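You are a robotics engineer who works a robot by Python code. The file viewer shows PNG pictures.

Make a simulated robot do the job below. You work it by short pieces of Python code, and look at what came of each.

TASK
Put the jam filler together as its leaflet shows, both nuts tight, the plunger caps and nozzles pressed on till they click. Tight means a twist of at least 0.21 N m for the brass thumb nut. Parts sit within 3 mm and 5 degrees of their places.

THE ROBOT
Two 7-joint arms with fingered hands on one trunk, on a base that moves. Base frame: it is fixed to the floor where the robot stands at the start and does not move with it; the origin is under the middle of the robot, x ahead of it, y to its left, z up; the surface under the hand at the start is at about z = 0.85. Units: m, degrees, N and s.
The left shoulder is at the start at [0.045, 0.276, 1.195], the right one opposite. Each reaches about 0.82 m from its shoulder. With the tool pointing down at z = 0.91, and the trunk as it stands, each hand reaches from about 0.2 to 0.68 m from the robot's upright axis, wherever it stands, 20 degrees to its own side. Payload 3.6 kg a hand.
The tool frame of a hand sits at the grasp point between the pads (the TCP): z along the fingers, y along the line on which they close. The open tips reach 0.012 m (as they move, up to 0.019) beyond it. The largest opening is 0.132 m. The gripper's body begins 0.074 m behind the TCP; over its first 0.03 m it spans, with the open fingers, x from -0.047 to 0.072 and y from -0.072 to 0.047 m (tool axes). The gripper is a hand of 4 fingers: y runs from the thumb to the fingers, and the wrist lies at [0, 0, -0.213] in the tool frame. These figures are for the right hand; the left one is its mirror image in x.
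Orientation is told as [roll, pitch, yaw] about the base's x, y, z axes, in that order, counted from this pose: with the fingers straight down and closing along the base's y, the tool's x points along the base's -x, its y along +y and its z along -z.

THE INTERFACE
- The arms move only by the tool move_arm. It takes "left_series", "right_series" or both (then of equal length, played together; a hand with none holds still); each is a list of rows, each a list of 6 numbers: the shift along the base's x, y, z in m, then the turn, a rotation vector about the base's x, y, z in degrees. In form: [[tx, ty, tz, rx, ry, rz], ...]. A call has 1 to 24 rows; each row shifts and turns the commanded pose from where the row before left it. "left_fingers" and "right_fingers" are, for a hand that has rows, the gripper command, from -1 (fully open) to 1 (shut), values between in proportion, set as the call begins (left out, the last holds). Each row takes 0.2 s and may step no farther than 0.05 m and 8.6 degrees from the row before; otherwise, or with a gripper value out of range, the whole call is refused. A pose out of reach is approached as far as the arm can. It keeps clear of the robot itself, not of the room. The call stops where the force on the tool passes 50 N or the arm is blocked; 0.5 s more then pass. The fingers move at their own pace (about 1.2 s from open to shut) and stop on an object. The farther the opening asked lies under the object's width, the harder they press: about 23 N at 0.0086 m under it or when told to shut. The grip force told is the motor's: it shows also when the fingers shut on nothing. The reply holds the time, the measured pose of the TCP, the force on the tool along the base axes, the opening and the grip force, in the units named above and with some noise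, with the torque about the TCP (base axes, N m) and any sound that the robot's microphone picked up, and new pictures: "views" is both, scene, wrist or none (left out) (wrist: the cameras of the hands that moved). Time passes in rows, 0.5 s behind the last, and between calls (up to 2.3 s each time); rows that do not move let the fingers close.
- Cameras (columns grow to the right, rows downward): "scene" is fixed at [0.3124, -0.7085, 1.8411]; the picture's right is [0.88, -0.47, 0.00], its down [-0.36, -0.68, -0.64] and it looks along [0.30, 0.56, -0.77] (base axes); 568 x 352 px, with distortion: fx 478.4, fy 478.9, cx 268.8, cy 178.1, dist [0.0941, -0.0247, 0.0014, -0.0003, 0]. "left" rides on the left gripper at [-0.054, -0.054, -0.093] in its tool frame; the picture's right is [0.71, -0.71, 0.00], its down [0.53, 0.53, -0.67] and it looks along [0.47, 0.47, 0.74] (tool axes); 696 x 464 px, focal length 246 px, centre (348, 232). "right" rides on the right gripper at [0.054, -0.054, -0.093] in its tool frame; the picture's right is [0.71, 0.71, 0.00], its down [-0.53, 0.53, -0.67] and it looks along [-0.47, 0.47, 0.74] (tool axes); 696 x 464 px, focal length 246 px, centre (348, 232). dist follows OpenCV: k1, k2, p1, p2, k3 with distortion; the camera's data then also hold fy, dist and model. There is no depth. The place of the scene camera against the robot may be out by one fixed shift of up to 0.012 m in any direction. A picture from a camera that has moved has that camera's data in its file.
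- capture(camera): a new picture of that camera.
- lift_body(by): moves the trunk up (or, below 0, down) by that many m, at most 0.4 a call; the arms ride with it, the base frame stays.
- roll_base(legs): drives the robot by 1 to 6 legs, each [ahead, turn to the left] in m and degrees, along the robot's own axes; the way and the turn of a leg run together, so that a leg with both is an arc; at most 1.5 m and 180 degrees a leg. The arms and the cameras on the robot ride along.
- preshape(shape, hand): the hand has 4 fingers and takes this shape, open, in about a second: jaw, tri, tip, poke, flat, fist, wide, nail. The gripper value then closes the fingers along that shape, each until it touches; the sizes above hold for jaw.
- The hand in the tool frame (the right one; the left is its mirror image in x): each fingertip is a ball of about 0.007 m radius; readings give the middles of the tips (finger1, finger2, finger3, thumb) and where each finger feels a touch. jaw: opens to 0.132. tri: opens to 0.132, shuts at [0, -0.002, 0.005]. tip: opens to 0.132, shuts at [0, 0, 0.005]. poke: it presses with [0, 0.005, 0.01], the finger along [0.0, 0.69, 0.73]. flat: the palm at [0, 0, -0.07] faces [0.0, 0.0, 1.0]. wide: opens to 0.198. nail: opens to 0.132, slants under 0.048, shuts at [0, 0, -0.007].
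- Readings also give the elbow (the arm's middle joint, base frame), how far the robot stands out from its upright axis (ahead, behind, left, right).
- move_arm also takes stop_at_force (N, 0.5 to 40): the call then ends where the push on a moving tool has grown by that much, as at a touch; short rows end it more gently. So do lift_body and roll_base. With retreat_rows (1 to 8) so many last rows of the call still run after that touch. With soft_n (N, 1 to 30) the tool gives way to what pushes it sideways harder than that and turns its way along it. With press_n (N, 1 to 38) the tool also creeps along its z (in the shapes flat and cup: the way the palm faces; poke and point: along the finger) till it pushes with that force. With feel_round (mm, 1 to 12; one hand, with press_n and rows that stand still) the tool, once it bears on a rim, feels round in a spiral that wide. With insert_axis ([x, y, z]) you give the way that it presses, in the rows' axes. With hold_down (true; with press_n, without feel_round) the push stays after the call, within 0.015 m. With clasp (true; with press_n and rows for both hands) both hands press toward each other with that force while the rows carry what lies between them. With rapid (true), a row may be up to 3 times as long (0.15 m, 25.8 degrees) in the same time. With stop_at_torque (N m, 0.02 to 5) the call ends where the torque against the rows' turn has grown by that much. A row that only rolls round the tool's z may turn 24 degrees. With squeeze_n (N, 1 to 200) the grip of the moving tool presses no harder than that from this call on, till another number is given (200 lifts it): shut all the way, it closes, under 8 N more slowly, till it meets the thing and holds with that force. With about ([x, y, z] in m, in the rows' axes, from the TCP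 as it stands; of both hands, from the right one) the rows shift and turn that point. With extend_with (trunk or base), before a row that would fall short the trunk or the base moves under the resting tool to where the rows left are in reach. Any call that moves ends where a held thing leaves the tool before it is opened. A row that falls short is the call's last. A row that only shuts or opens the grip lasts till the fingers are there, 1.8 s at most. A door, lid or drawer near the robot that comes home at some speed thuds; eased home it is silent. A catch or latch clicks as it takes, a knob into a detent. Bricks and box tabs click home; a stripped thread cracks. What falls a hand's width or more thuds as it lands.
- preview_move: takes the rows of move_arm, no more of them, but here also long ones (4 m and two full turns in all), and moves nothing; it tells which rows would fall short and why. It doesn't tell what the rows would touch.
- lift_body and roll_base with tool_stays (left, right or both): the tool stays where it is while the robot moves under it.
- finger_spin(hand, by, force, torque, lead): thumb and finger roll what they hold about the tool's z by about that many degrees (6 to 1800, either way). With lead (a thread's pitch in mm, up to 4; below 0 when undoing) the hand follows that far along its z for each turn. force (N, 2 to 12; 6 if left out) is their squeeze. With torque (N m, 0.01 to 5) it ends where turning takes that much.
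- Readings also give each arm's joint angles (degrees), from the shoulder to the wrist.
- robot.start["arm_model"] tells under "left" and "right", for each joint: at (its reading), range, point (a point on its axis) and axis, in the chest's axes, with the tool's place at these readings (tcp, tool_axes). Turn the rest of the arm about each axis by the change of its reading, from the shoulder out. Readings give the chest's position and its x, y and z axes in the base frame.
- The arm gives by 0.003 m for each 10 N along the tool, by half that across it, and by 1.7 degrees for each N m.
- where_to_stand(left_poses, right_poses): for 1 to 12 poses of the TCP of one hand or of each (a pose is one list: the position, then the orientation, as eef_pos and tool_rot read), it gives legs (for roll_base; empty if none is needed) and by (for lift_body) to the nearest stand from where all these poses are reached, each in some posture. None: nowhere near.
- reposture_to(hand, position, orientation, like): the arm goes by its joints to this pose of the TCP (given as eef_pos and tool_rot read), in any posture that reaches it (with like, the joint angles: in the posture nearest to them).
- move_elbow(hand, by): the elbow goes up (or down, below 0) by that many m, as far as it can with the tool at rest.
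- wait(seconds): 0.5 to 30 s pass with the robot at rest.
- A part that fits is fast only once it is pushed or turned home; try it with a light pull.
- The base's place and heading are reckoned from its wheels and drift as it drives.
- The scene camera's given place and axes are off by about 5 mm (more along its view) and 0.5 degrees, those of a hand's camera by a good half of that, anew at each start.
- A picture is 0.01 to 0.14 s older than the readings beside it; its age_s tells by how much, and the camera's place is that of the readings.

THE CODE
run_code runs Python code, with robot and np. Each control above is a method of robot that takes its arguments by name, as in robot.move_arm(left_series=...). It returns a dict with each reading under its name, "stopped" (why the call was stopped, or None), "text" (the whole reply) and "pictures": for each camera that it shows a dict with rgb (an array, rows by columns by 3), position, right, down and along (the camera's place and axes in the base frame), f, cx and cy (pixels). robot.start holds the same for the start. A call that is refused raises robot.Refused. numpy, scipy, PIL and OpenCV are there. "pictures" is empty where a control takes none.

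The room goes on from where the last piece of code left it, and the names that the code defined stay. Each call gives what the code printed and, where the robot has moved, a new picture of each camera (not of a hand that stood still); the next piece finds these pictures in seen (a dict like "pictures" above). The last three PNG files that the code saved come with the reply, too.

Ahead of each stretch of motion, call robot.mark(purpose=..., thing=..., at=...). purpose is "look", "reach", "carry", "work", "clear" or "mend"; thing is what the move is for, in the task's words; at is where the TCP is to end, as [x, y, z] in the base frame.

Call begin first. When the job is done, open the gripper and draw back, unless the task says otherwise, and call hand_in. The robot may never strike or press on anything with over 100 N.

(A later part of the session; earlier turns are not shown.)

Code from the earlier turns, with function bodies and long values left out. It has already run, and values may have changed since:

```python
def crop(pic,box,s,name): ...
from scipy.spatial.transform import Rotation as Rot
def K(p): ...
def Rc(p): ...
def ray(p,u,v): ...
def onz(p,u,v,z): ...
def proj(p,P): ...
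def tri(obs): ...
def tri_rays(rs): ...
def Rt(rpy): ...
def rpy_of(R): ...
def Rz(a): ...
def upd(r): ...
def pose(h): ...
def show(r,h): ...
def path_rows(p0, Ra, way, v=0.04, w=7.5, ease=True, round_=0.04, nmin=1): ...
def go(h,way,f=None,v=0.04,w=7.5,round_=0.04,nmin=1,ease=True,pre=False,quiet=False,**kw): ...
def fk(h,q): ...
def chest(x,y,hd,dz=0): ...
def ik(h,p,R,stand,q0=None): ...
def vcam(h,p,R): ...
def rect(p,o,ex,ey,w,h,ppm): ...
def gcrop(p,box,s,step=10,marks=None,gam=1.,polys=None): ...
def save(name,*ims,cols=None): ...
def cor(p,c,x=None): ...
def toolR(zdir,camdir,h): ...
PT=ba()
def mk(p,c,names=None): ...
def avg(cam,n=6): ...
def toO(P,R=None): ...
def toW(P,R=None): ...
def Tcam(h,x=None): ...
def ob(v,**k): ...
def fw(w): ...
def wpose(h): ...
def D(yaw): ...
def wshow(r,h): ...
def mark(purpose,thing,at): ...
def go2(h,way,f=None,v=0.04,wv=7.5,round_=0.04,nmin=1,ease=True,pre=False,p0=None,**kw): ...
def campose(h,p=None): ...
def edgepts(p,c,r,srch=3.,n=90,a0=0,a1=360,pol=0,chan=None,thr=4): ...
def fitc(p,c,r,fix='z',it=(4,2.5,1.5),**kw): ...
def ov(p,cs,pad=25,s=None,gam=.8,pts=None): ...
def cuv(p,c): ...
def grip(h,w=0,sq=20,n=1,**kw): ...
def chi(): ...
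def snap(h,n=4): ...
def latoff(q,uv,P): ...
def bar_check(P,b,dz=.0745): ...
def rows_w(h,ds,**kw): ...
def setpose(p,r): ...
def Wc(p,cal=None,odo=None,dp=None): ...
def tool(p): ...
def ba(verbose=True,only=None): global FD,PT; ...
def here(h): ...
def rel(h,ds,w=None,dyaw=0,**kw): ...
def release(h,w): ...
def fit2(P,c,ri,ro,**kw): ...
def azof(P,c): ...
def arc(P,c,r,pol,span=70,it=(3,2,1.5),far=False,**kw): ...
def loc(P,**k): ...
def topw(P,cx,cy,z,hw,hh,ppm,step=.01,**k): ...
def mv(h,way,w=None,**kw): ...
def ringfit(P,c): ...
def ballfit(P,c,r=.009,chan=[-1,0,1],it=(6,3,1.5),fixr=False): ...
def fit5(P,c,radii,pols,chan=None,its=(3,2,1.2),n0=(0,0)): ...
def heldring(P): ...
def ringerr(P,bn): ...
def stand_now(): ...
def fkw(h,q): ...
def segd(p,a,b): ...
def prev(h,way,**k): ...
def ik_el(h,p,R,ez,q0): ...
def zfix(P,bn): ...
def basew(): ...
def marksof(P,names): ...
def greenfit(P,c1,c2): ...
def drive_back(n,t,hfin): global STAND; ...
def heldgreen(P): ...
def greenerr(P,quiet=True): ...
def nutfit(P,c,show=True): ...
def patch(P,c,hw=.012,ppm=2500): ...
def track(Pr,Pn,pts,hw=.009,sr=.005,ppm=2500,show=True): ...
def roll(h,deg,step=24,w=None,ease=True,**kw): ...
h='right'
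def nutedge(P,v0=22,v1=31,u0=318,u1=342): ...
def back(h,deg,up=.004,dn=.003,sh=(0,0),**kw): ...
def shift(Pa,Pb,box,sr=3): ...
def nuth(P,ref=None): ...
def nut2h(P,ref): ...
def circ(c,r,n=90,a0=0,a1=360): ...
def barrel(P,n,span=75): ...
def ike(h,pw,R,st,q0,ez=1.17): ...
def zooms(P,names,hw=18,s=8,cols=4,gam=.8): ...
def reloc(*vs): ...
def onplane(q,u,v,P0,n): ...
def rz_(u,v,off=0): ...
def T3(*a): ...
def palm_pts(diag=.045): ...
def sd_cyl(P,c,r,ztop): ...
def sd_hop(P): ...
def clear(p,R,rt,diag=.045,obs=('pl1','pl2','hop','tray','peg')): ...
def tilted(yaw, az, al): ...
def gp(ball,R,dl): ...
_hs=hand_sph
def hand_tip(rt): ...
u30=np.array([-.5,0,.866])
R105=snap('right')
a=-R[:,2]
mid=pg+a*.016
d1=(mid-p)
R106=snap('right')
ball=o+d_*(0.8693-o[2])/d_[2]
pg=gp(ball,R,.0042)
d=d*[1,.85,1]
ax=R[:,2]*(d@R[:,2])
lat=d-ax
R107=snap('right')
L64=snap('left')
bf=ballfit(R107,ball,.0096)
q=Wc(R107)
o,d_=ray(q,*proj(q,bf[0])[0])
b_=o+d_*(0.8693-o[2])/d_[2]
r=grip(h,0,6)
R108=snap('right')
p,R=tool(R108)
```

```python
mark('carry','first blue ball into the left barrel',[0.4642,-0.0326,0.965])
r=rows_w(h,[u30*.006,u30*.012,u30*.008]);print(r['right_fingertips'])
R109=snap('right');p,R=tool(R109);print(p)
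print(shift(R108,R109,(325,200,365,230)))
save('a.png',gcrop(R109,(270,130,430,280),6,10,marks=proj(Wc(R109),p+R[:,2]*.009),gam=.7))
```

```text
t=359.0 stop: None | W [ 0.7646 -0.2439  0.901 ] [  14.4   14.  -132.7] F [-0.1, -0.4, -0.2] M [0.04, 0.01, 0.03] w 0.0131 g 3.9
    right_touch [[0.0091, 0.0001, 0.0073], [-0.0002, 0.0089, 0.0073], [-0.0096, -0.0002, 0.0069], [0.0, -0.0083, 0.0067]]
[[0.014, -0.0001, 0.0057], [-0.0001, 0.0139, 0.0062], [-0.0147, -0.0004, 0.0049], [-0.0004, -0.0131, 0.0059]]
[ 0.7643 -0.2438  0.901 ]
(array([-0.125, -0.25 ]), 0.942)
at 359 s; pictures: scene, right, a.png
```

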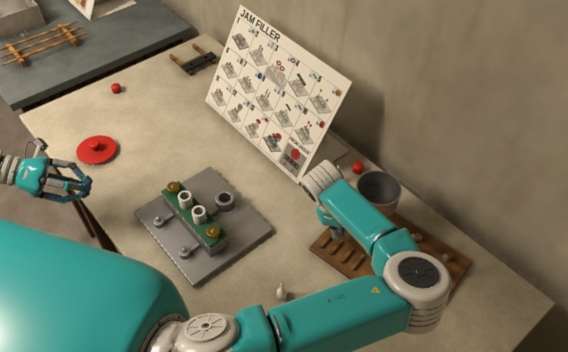

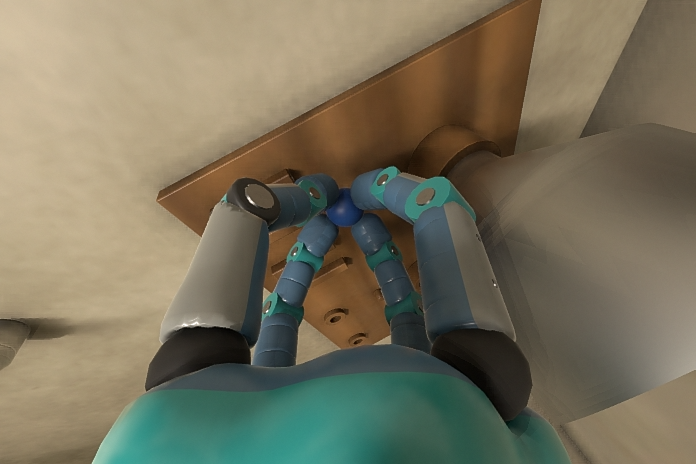

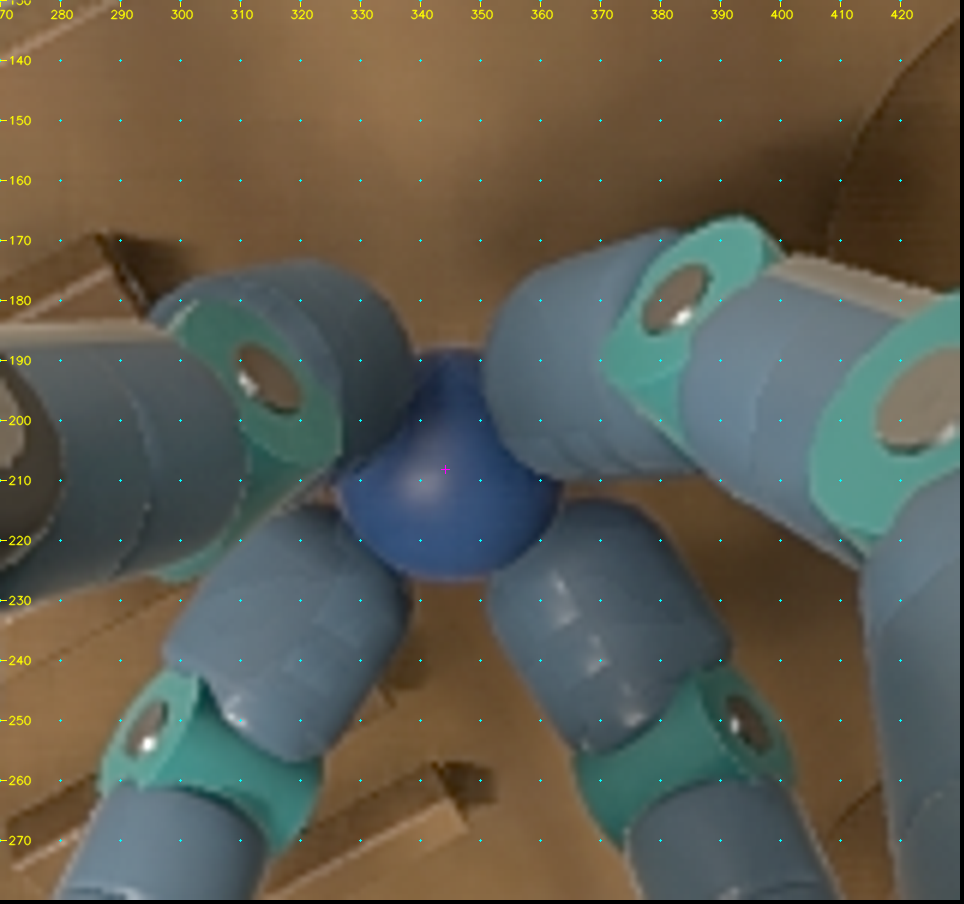

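```python
def balledge(P):
    a=P['rgb'].astype(float);s=(a[:,343:347,2]-a[:,343:347,0]).mean(1)
    out=[]
    for v0,v1,sg in((182,196,1),(220,234,-1)):
        x=s[v0:v1];t=(x.max()+x.min())/2;i=np.argmax(sg*(x-t)>0);out.append(v0+i-1+(t-x[i-1])/(x[i]-x[i-1])+.5)
    return np.round(out,2)
r=upd(robot.wait(seconds=1));wshow(r,h)
R110=snap('right');print(balledge(R108),balledge(R109),balledge(R110),r['right_fingertips'])
```

```text
t=360.0 stop: None | W [ 0.7648 -0.2439  0.9007] [  14.4   13.9 -132.7] F [0.7, 0.1, -0.6] M [0.0, -0.03, -0.03] w 0.0133 g 5.7
    right_touch [[0.0099, -0.0002, 0.0062], [0.0, 0.0099, 0.0076], [-0.01, -0.0005, 0.0063], [-0.0002, -0.0095, 0.0072]]
[189.06 227.27] [188.1  226.68] [188.27 226.79] [[0.014, -0.0001, 0.0057], [-0.0001, 0.0139, 0.0062], [-0.0147, -0.0004, 0.0049], [-0.0004, -0.0131, 0.0059]]
at 360 s; pictures: scene
```

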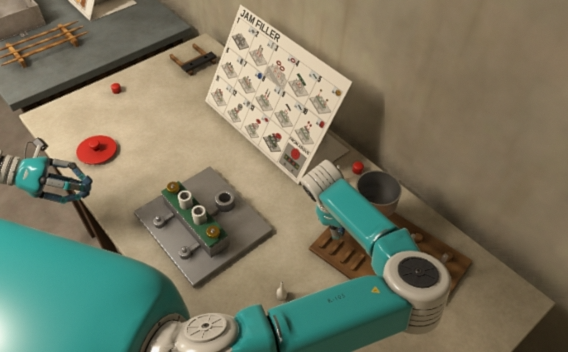

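```python
way=[([0.715,-0.225,0.955],tilted(226,180,16)),([0.54,-0.075,0.998],D(235)),([0.4642,-0.0326,0.993],D(236))]
if mv(h,way,pre=True):
    r=mv(h,way,round_=0.05);print(r['right_joint angles'],r['right_elbow'])
R111=snap('right');L65=snap('left');p,R=tool(R111);print(p,balledge(R111))
f=fit2(R111,np.r_[PT['b1'][:2],.951],.0111,.0149);print(f)
save('a.png',gcrop(R111,(290,110,400,250),6,10,polys=[proj(Wc(R111),circ(f[0],.0149)),proj(Wc(R111),circ(f[0],.0111))],gam=.8))
save('c.png',gcrop(L65,(340,40,450,140),9,10,gam=.8))
```

```text
11 rows; every row is in reach
t=362.7 stop: None | W [ 0.4646 -0.0343  0.996 ] [   0.2   -0.3 -124.1] F [-0.4, 0.3, 0.3] M [-0.02, -0.02, 0.0] w 0.0137 g 6.1
    right_touch [[0.0086, 0.0002, 0.0067], [0.0001, 0.0098, 0.0069], [-0.0089, -0.0005, 0.0066], [-0.0003, -0.0095, 0.0071]]
[85.9, 26.6, -66.1, 92.0, -91.9, 96.5, -21.2] [0.613, -0.2725, 1.1829]
[ 0.4646 -0.0345  0.996 ] [188.04 226.3 ]
(array([ 0.4658, -0.0315,  0.951 ]), array([ 0.4659, -0.0322,  0.9496]), (np.float64(0.01476), np.float64(0.01098), 55, 74, 0.1, 0.06))
at 363 s; pictures: scene, right, a.png, c.png
```

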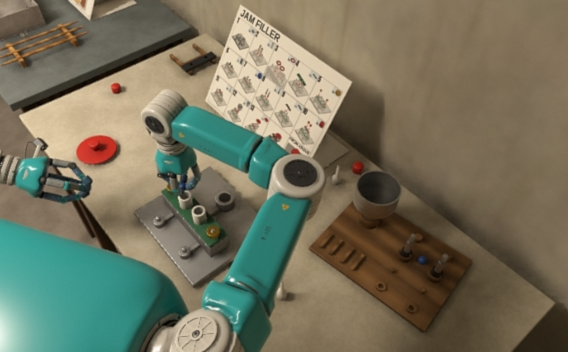

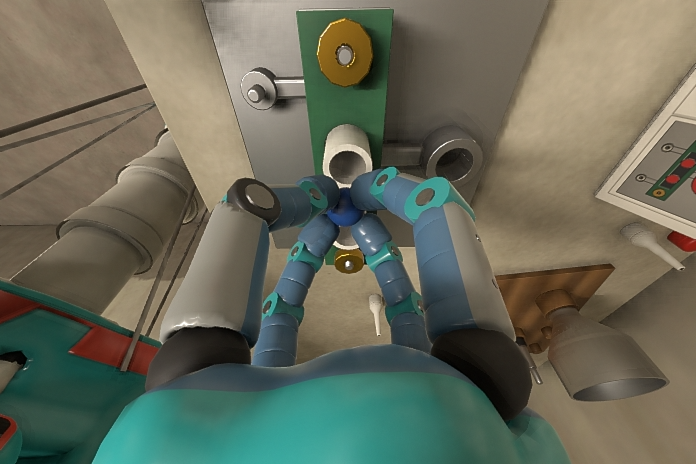

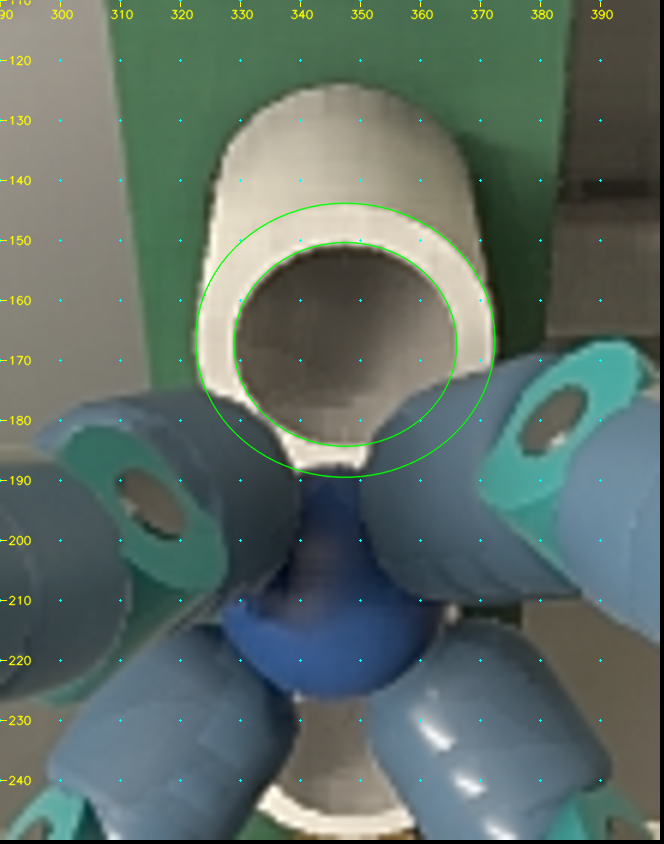

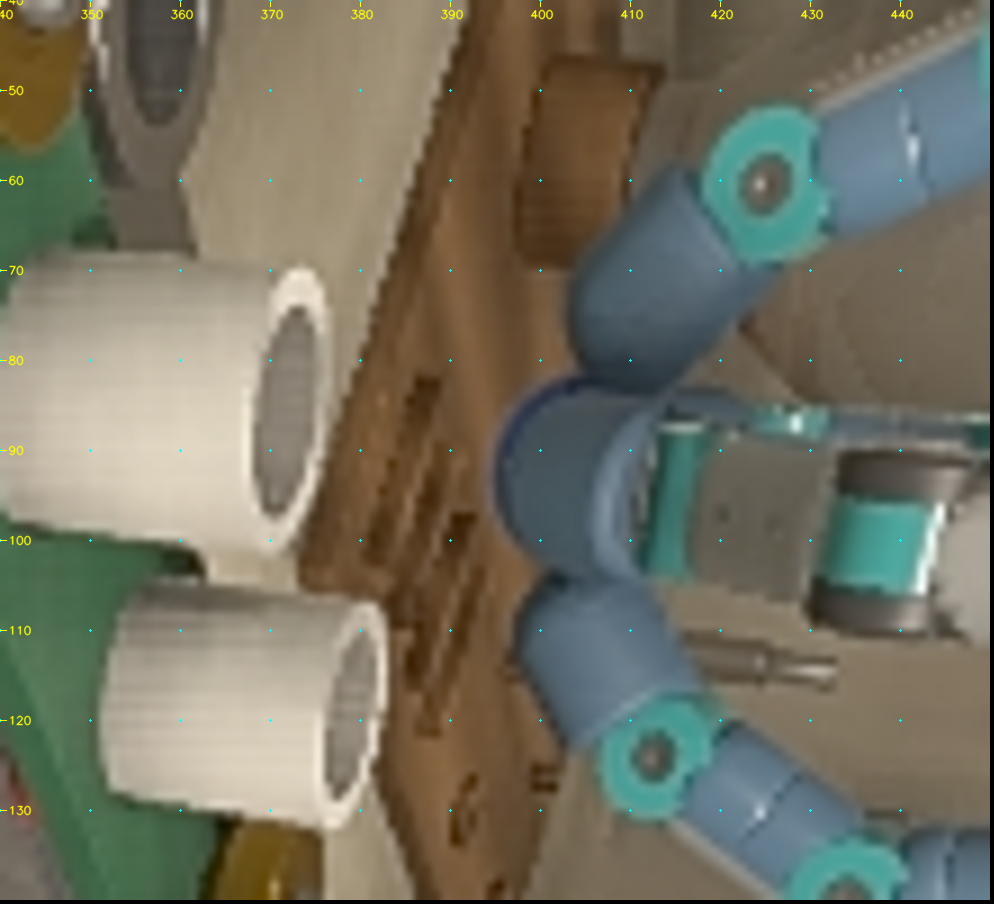

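```python
d=np.array([.0009,.0022,0.9675-p[2]])
r=rows_w(h,[d*[.5,.5,.2],d*[.5,.5,.35],d*[0,0,.25],d*[0,0,.13],d*[0,0,.07]])
R112=snap('right');L66=snap('left')
track(R111,R112,[PT['spigL'],np.r_[PT['studL'][:2],.934],PT['sock']],hw=.012)
p,R=tool(R112);print(p,(np.r_[.4658,-.0318,.951]-(p+R[:,2]*.01))*1000)
save('a.png',gcrop(R112,(290,130,400,250),6,10,polys=[proj(Wc(R112),circ([.4658,-.0318,.951],.0149)),proj(Wc(R112),circ([.4658,-.0318,.951],.0111))],gam=.8))
save('c.png',gcrop(L66,(340,50,420,120),12,10,gam=.8))
```

```text
t=364.2 stop: None | W [ 0.464  -0.033   0.9653] [   0.2   -0.2 -124. ] F [-0.3, 0.6, 0.5] M [-0.03, -0.02, -0.01] w 0.0138 g 6.3
    right_touch [[0.009, 0.0004, 0.0062], [-0.0002, 0.0104, 0.0068], [-0.0099, 0.0, 0.0067], [0.0001, -0.0085, 0.0074]]
track dp [1.06 0.3  1.22] ncc [0.84, 0.91, None] res [-0.1  0.3  0.1 -0.1]
[ 0.4653 -0.0327  0.9662] [ 0.5181  0.9872 -5.1662]
at 364 s; pictures: scene, right, a.png, c.png
```

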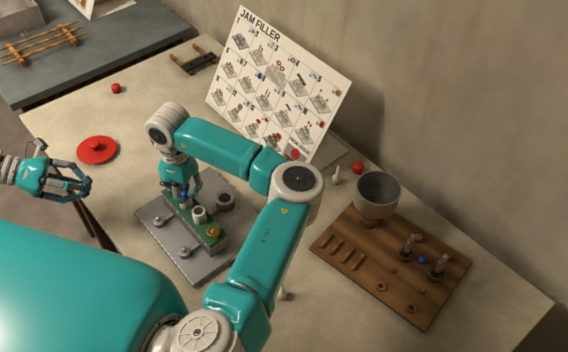

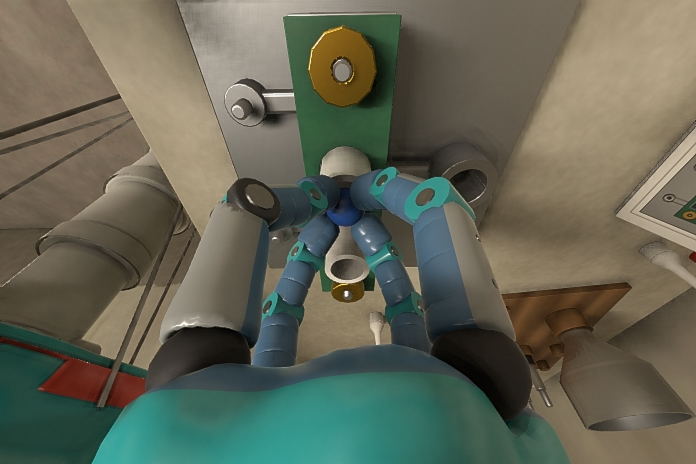

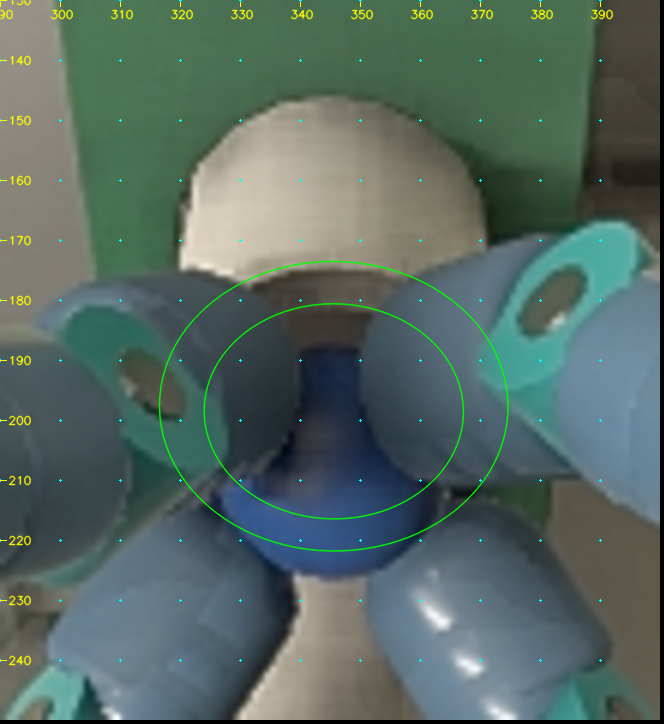

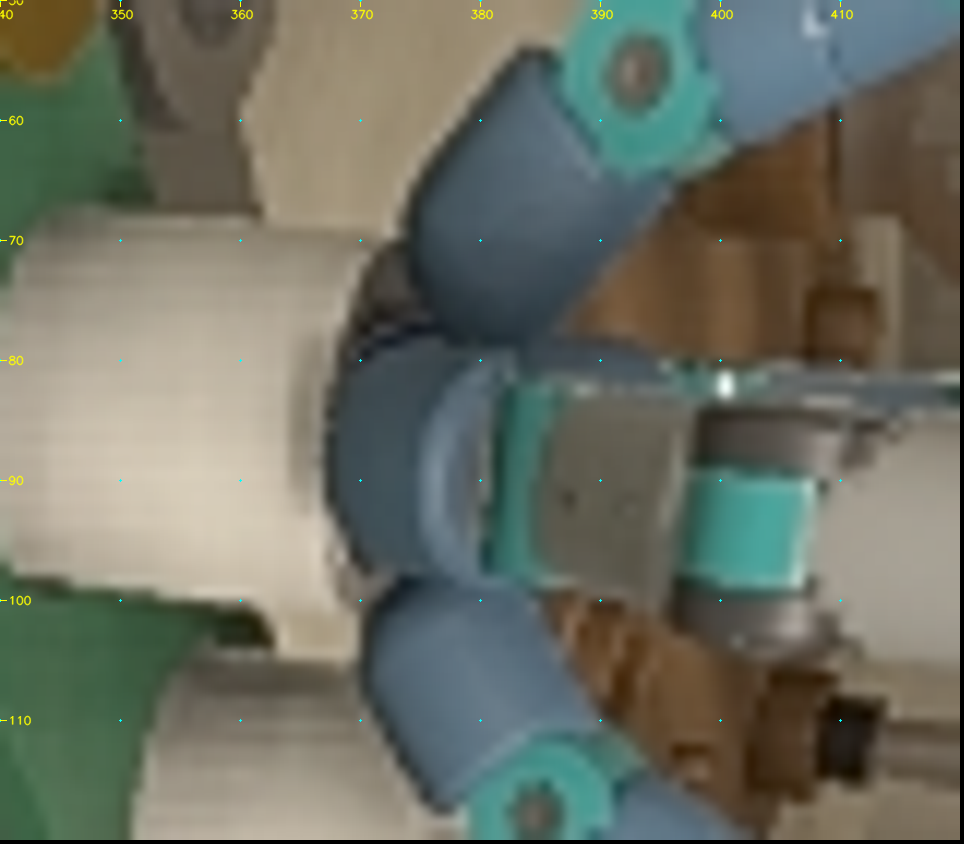

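```python
mark('clear','first blue ball',[0.4642,-0.0326,1.02])
r=release(h,0.026)
r=rows_w(h,[[0,0,.012],[0.001,-.005,.028],[0.001,-.007,.015]])
R113=snap('right');L67=snap('left')
save('a.png',gcrop(R113,(290,60,400,220),6,10,gam=.6))
R=tilted(110,20,11);p=gp(PT['ball2'],R,.0035);b,hd=basew()
for dz in (0,.03,.06,.1): print(dz,ike('right',p+[0,0,dz],R,(b[0],b[1],hd,.003),[70,60,-70,100,-90,80,30]))
hand_sph=hand_tip
for dz in (0,.01,.02,.04,.06,.08,.1): print(dz,clear(p+[0,0,dz],R,.021,obs=('pl1','pl2','peg','tray','hop')))
hand_sph=_hs
```

```text
t=365.2 stop: None | W [ 0.4642 -0.0331  0.9654] [   0.2   -0.2 -124. ] F [-0.1, 0.4, 0.0] M [0.02, 0.02, 0.0] w 0.0248 g 0.1
t=366.3 stop: None | W [ 0.4659 -0.0444  1.0195] [   0.2   -0.2 -124. ] F [-0.7, 0.2, -0.5] M [0.03, 0.02, 0.04] w 0.0253 g 0.1
0 (array([ 72.,  62., -97.,  36., -62.,  82.,   7.]), np.float64(0.0), array([ 0.67, -0.48,  1.17]))
0.03 (array([ 68.,  65., -78.,  40., -77.,  89.,  10.]), np.float64(0.0), array([ 0.67, -0.5 ,  1.17]))
0.06 (array([ 66.,  66., -63.,  42., -87.,  96.,  12.]), np.float64(0.0), array([ 0.67, -0.51,  1.17]))
0.1 (array([ 64.,  65., -47.,  43., -99., 105.,  12.]), np.float64(0.0), array([ 0.67, -0.51,  1.17]))
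0 {'pl1': (np.float64(4.5), [-33, 23, -74]), 'pl2': (np.float64(4.7), [33, 23, -74]), 'peg': (np.float64(18.6), [0, -36, -11]), 'tray': (np.float64(1.8), [0, -21, 5]), 'hop': (np.float64(26.3), [-96, 0, -9])}
0.01 {'pl1': (np.float64(12.4), [-52, 0, -44]), 'pl2': (np.float64(11.3), [52, 0, -44]), 'peg': (np.float64(21.6), [0, -35, -7]), 'tray': (np.float64(11.8), [0, -21, 5]), 'hop': (np.float64(23.7), [-96, 0, -9])}
0.02 {'pl1': (np.float64(13.1), [-45, 0, -55]), 'pl2': (np.float64(12.3), [47, 0, -52]), 'peg': (np.float64(26.8), [0, -32, -5]), 'tray': (np.float64(21.8), [0, -21, 5]), 'hop': (np.float64(17.8), [-96, 0, -9])}
0.04 {'pl1': (np.float64(15.5), [-54, 0, -40]), 'pl2': (np.float64(14.4), [54, 0, -40]), 'peg': (np.float64(40.3), [0, -23, 3]), 'tray': (np.float64(41.8), [0, -21, 5]), 'hop': (np.float64(6.0), [-96, 0, -9])}
0.06 {'pl1': (np.float64(21.9), [-64, 0, -24]), 'pl2': (np.float64(20.6), [64, 0, -24]), 'peg': (np.float64(56.1), [0, -21, 5]), 'tray': (np.float64(61.8), [0, -21, 5]), 'hop': (np.float64(-2.2), [-96, 0, -9])}
0.08 {'pl1': (np.float64(25.1), [0, 21, 5]), 'pl2': (np.float64(26.5), [0, 21, 5]), 'peg': (np.float64(73.8), [0, -21, 5]), 'tray': (np.float64(81.8), [0, -21, 5]), 'hop': (np.float64(-2.2), [-96, 0, -9])}
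0.1 {'pl1': (np.float64(33.7), [0, 21, 5]), 'pl2': (np.float64(34.8), [0, 21, 5]), 'peg': (np.float64(92.3), [0, -21, 5]), 'tray': (np.float64(101.8), [0, -21, 5]), 'hop': (np.float64(-2.2), [-96, 0, -9])}
at 366 s; pictures: scene, right, a.png
```

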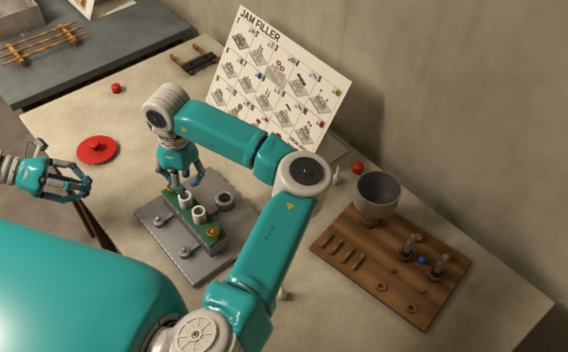

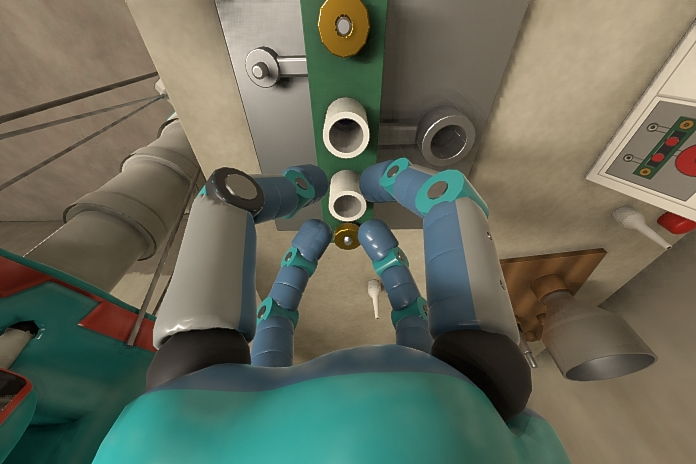

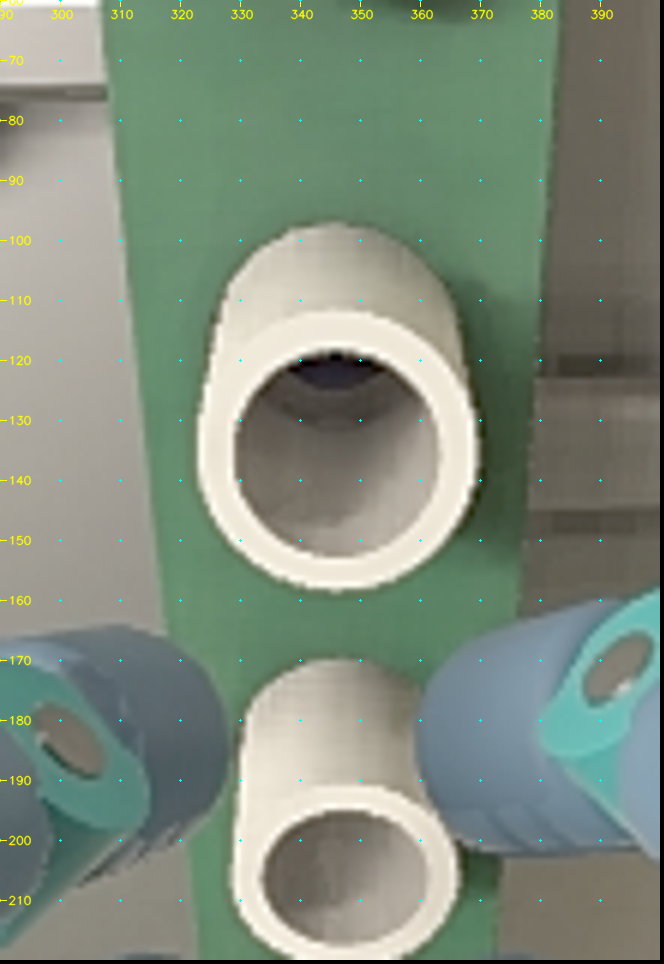

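```python
RB2=tilted(110,20,12);pg=gp(PT['ball2'],RB2,.0032);e290=np.array([np.cos(np.radians(290)),np.sin(np.radians(290)),0])
way=[([0.78,-0.375,1.025],tilted(120,20,6)),(pg+e290*.02+[0,0,.125],tilted(110,20,11)),(pg+e290*.014+[0,0,.055],RB2)]
def pathclear(way,model,rt,obs,**k):
    global hand_sph
    hand_sph=model;p,R=toW(*here(h));rows=path_rows(p,R,way,.02,4,True,k.get('round_',.03));worst={}
    for q_ in rows:
        p=p+q_[:3];R=Rot.from_rotvec(q_[3:],degrees=True).as_matrix()@R
        for n,v in clear(p,R,rt,obs=obs).items():
            if n not in worst or v[0]<worst[n][0]: worst[n]=(float(v[0]),v[1],np.round(p,3).tolist())
    hand_sph=_hs;return worst
print(pathclear(way,hand_tip,.021,('pl1','pl2','hop')))
print(mv(h,way,pre=True,round_=.03))
```

```text
{'pl1': (11.4, [-64, 0, -24], [0.892, -0.408, 0.932]), 'pl2': (11.1, [0, 21, 5], [0.892, -0.408, 0.932]), 'hop': (11.4, [-96, 0, -9], [0.892, -0.408, 0.932])}
22 rows; every row is in reach
True
at 366 s; pictures: scene
```

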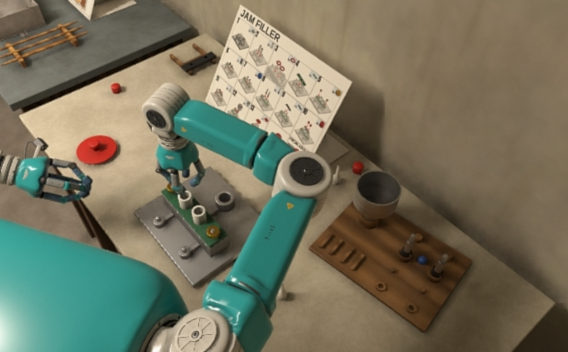

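```python
mark('reach','second blue ball',pg)
r=upd(robot.preshape(shape='tip',hand='right'));wshow(r,h)
r=mv(h,way,w=0.028,round_=0.03);print(r['right_joint angles'],r['right_elbow'],r['right_fingertips'])
R114=snap('right');L68=snap('left');p,R=tool(R114);print(p)
save('b.png',gcrop(R114,(0,0,696,464),1.5,50,marks=marksof(R114,['pl1','pl2','ball2'])))
save('c.png',gcrop(L68,(380,40,500,160),8,10,gam=.8))
print(ballfit(R114,PT['ball2'],.0096))
```

```text
t=367.2 stop: None | W [ 0.4657 -0.0446  1.0198] [   0.2   -0.2 -124. ] F [0.1, 0.0, 0.2] M [-0.02, -0.01, 0.02] w 0.1314 g 0.1
t=372.1 stop: None | W [ 0.8944 -0.4064  0.9319] [ 12.    0.2 110. ] F [-0.3, 0.2, 0.2] M [-0.02, -0.03, 0.01] w 0.0285 g 0.0
[66.2, 64.4, -63.4, 36.1, -87.9, 97.2, 7.8] [0.6863, -0.4832, 1.1633] [[0.0956, -0.0001, -0.0099], [0.0002, 0.0211, 0.005], [-0.0931, -0.0002, -0.0062], [0.0001, -0.0206, 0.0049]]
[ 0.8942 -0.4064  0.9318]
(array([ 0.8849, -0.3946,  0.8698]), np.float64(0.009696582821492224), 49, np.float64(0.1))
at 372 s; pictures: scene, right, b.png, c.png
```

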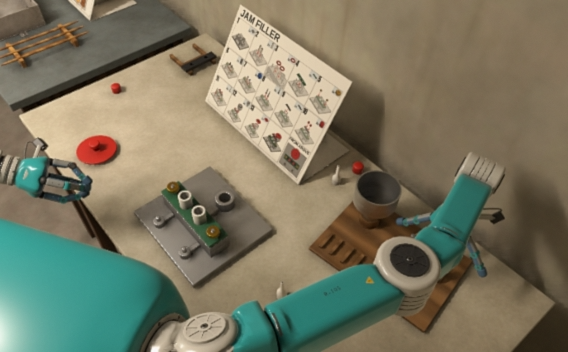

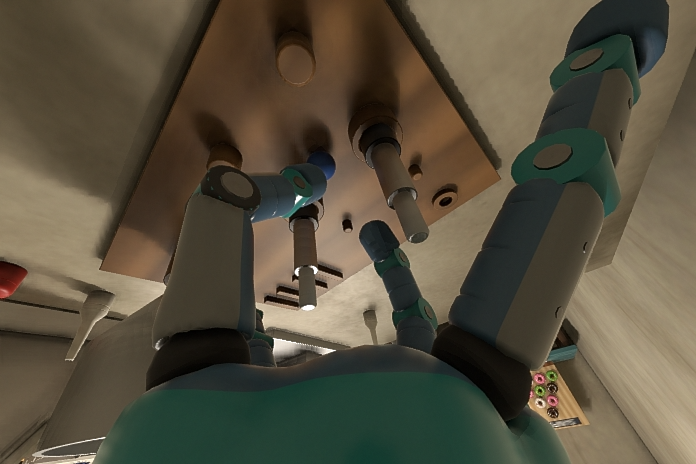

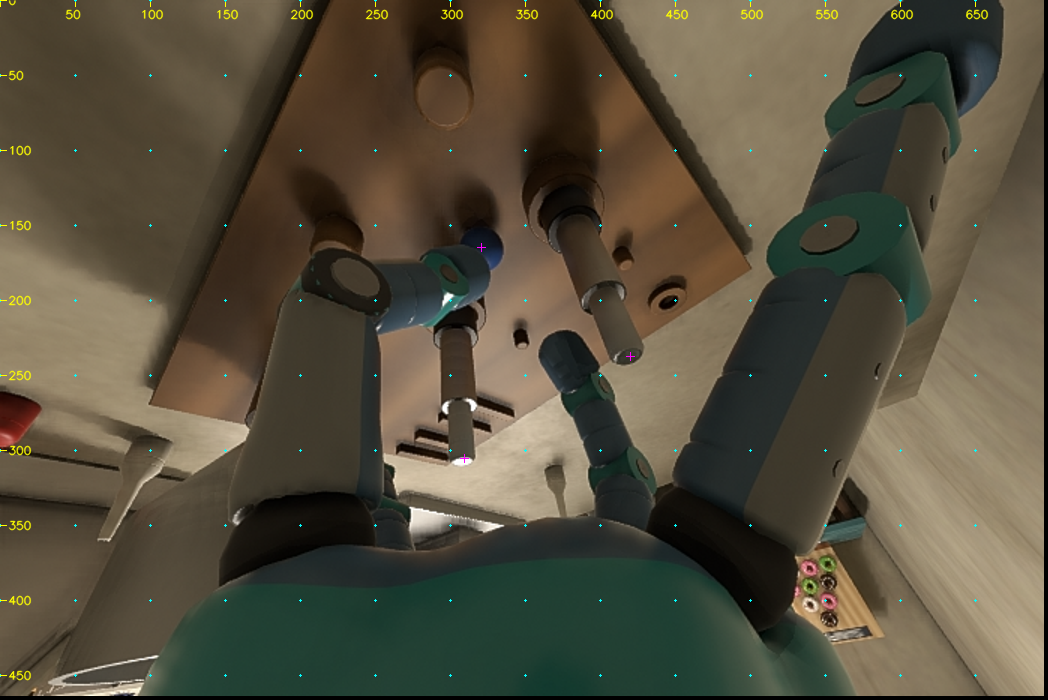

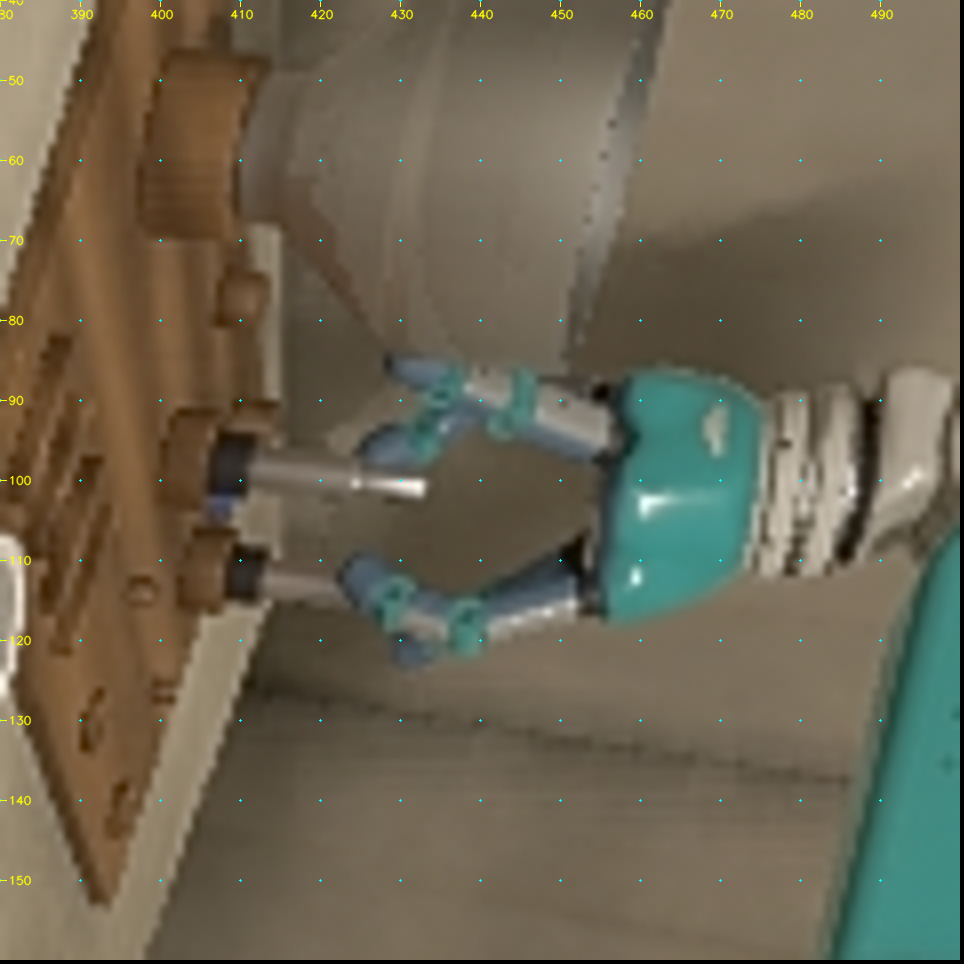

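```python
def ballat(P,c):
    bf=ballfit(P,c,.0096);q=Wc(P);o,d_=ray(q,*proj(q,bf[0])[0]);return o+d_*(0.8693-o[2])/d_[2],bf
ball,bf=ballat(R114,PT['ball2']);print(ball)
p,R=tool(R114);pg=gp(ball,R,.0032);d=pg+[0,0,.018]-p;d[:2]*=.92;print(d)
r=rows_w(h,[d*[.25,.25,.15],d*[.4,.4,.3],d*[.35,.35,.3],d*[0,0,.17],d*[0,0,.08]],stop_at_force=2.5)
R115=snap('right');p,R=tool(R115);ball,bf=ballat(R115,ball);print(p,ball,bf,R.T@(ball-p))
save('a.png',gcrop(R115,(270,110,430,260),6,10,marks=proj(Wc(R115),ball),gam=.6))
```

```text
[ 0.8846 -0.3945  0.8693]
[-0.0073  0.0115 -0.0364]
t=374.4 stop: None | W [ 0.8845 -0.3958  0.8968] [ 11.9   0.2 109.9] F [-0.2, 0.4, -0.1] M [0.0, 0.01, -0.01] w 0.0285 g 0.1
[ 0.8844 -0.3957  0.8965] [ 0.8858 -0.3956  0.8693] (array([ 0.8853, -0.3954,  0.8685]), np.float64(0.00979658351261008), 55, np.float64(0.1)) [ 0.0003 -0.0069  0.0263]
at 374 s; pictures: scene, right, a.png
```

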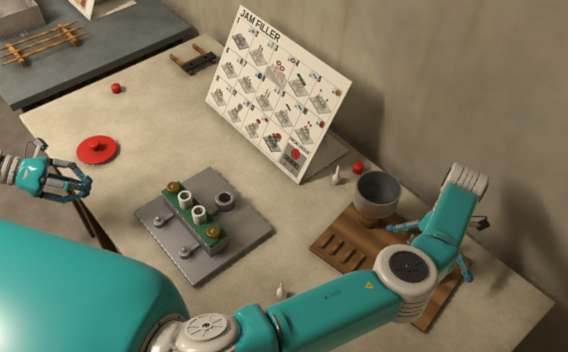

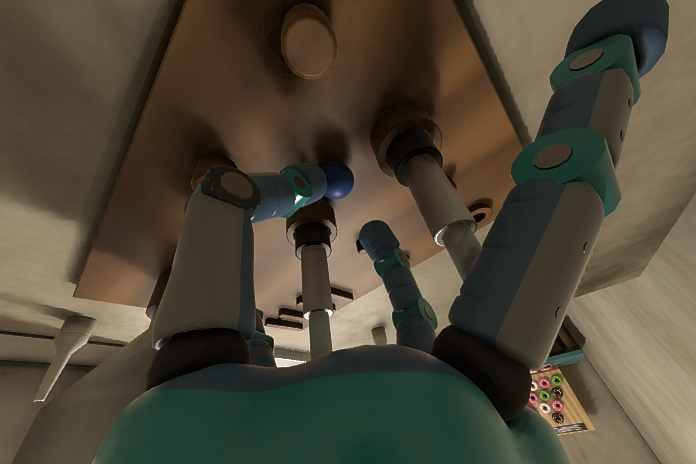

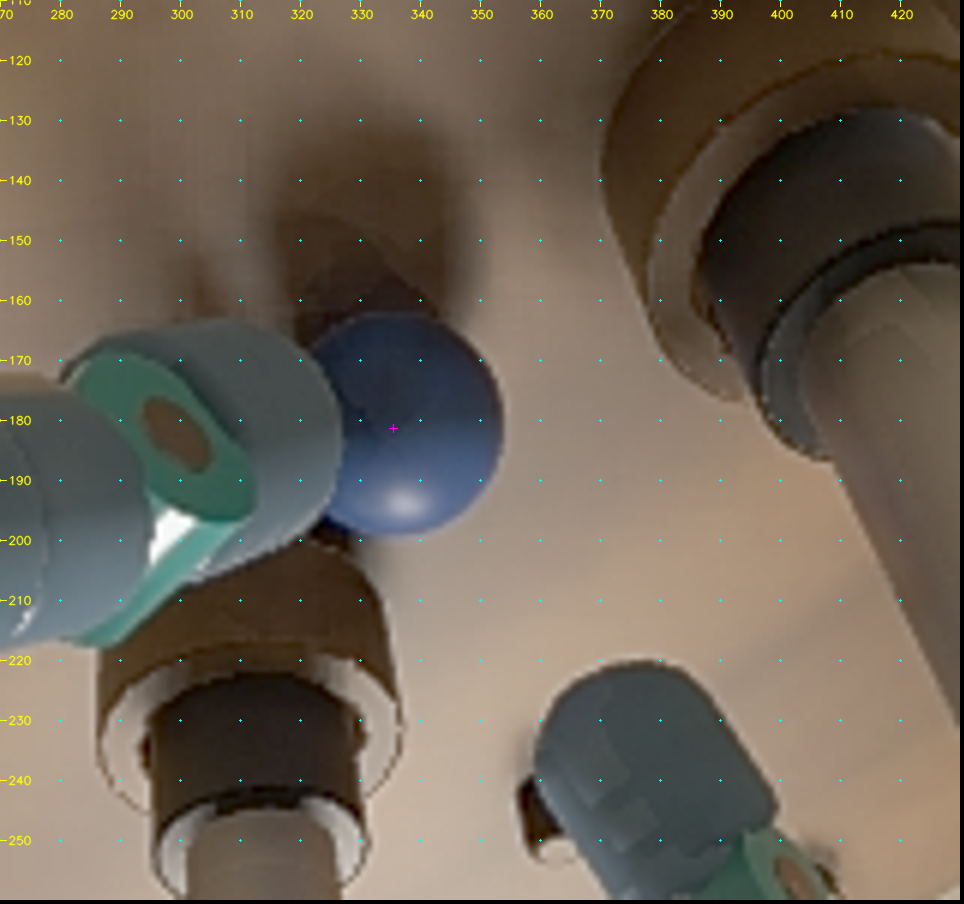

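```python
pg=gp(ball,R,.003);d=pg-p;print(d)
lat=d*[.85,.85,0];ax=d*[0,0,1]
r=rows_w(h,[lat*1.3+ax*.2,ax*.3,ax*.3-lat*.15,ax*.2-lat*.15],stop_at_force=2)
R116=snap('right');p,R=tool(R116);ball,bf=ballat(R116,ball);print(p,ball,bf,R.T@(ball-p))
save('a.png',gcrop(R116,(270,130,430,280),6,10,marks=proj(Wc(R116),p+R[:,2]*.008),gam=.6))
```

```text
[ 0.0029  0.0007 -0.0193]
t=375.7 stop: None | W [ 0.8877 -0.395   0.8765] [ 11.9   0.2 109.9] F [-0.6, 0.0, 0.9] M [0.01, 0.0, -0.03] w 0.0285 g 0.0
    right_touch [None, None, None, [-0.0014, -0.0219, 0.0128]]
[ 0.8875 -0.3948  0.8756] [ 0.8858 -0.3954  0.8693] (array([ 0.8859, -0.3954,  0.8693]), np.float64(0.00959862778057312), 61, np.float64(0.18)) [0.     0.0004 0.0066]
at 376 s; pictures: scene, right, a.png
```

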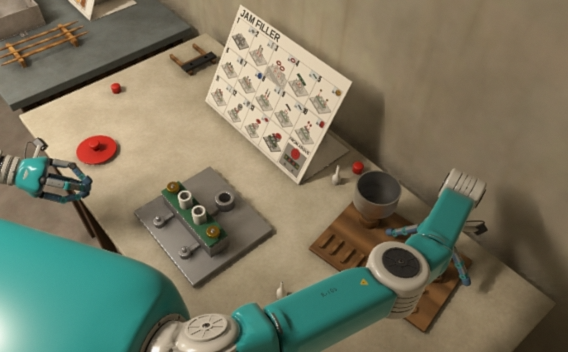

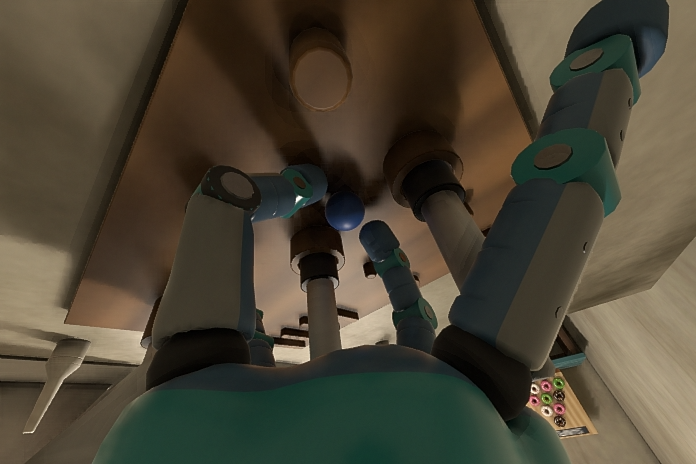

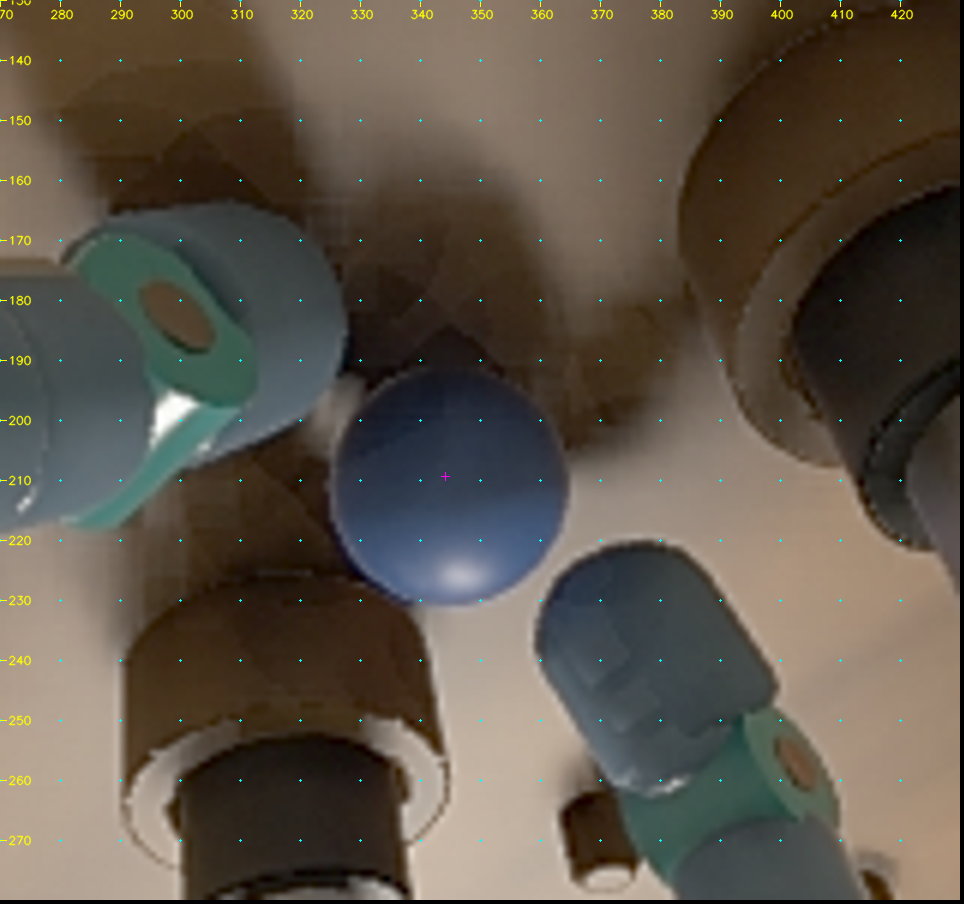

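```python
r=grip(h,0,6);print(r['right_fingertips'])
R117=snap('right');p,R=tool(R117);print(p)
save('a.png',gcrop(R117,(270,130,430,280),6,10,marks=proj(Wc(R117),p+R[:,2]*.007),gam=.6))
```

```text
t=377.0 stop: None | W [ 0.8876 -0.3947  0.8762] [ 11.9   0.2 109.9] F [-0.5, -0.3, 0.2] M [-0.01, 0.01, 0.03] w 0.0179 g 6.2
    right_touch [None, [0.0004, 0.009, 0.0052], None, [-0.0006, -0.0107, 0.0059]]
[[0.091, -0.0001, -0.0049], [-0.0004, 0.014, 0.0046], [-0.0862, 0.0003, -0.0011], [0.0004, -0.0147, 0.0045]]
[ 0.8874 -0.3945  0.8754]
at 377 s; pictures: scene, right, a.png
```

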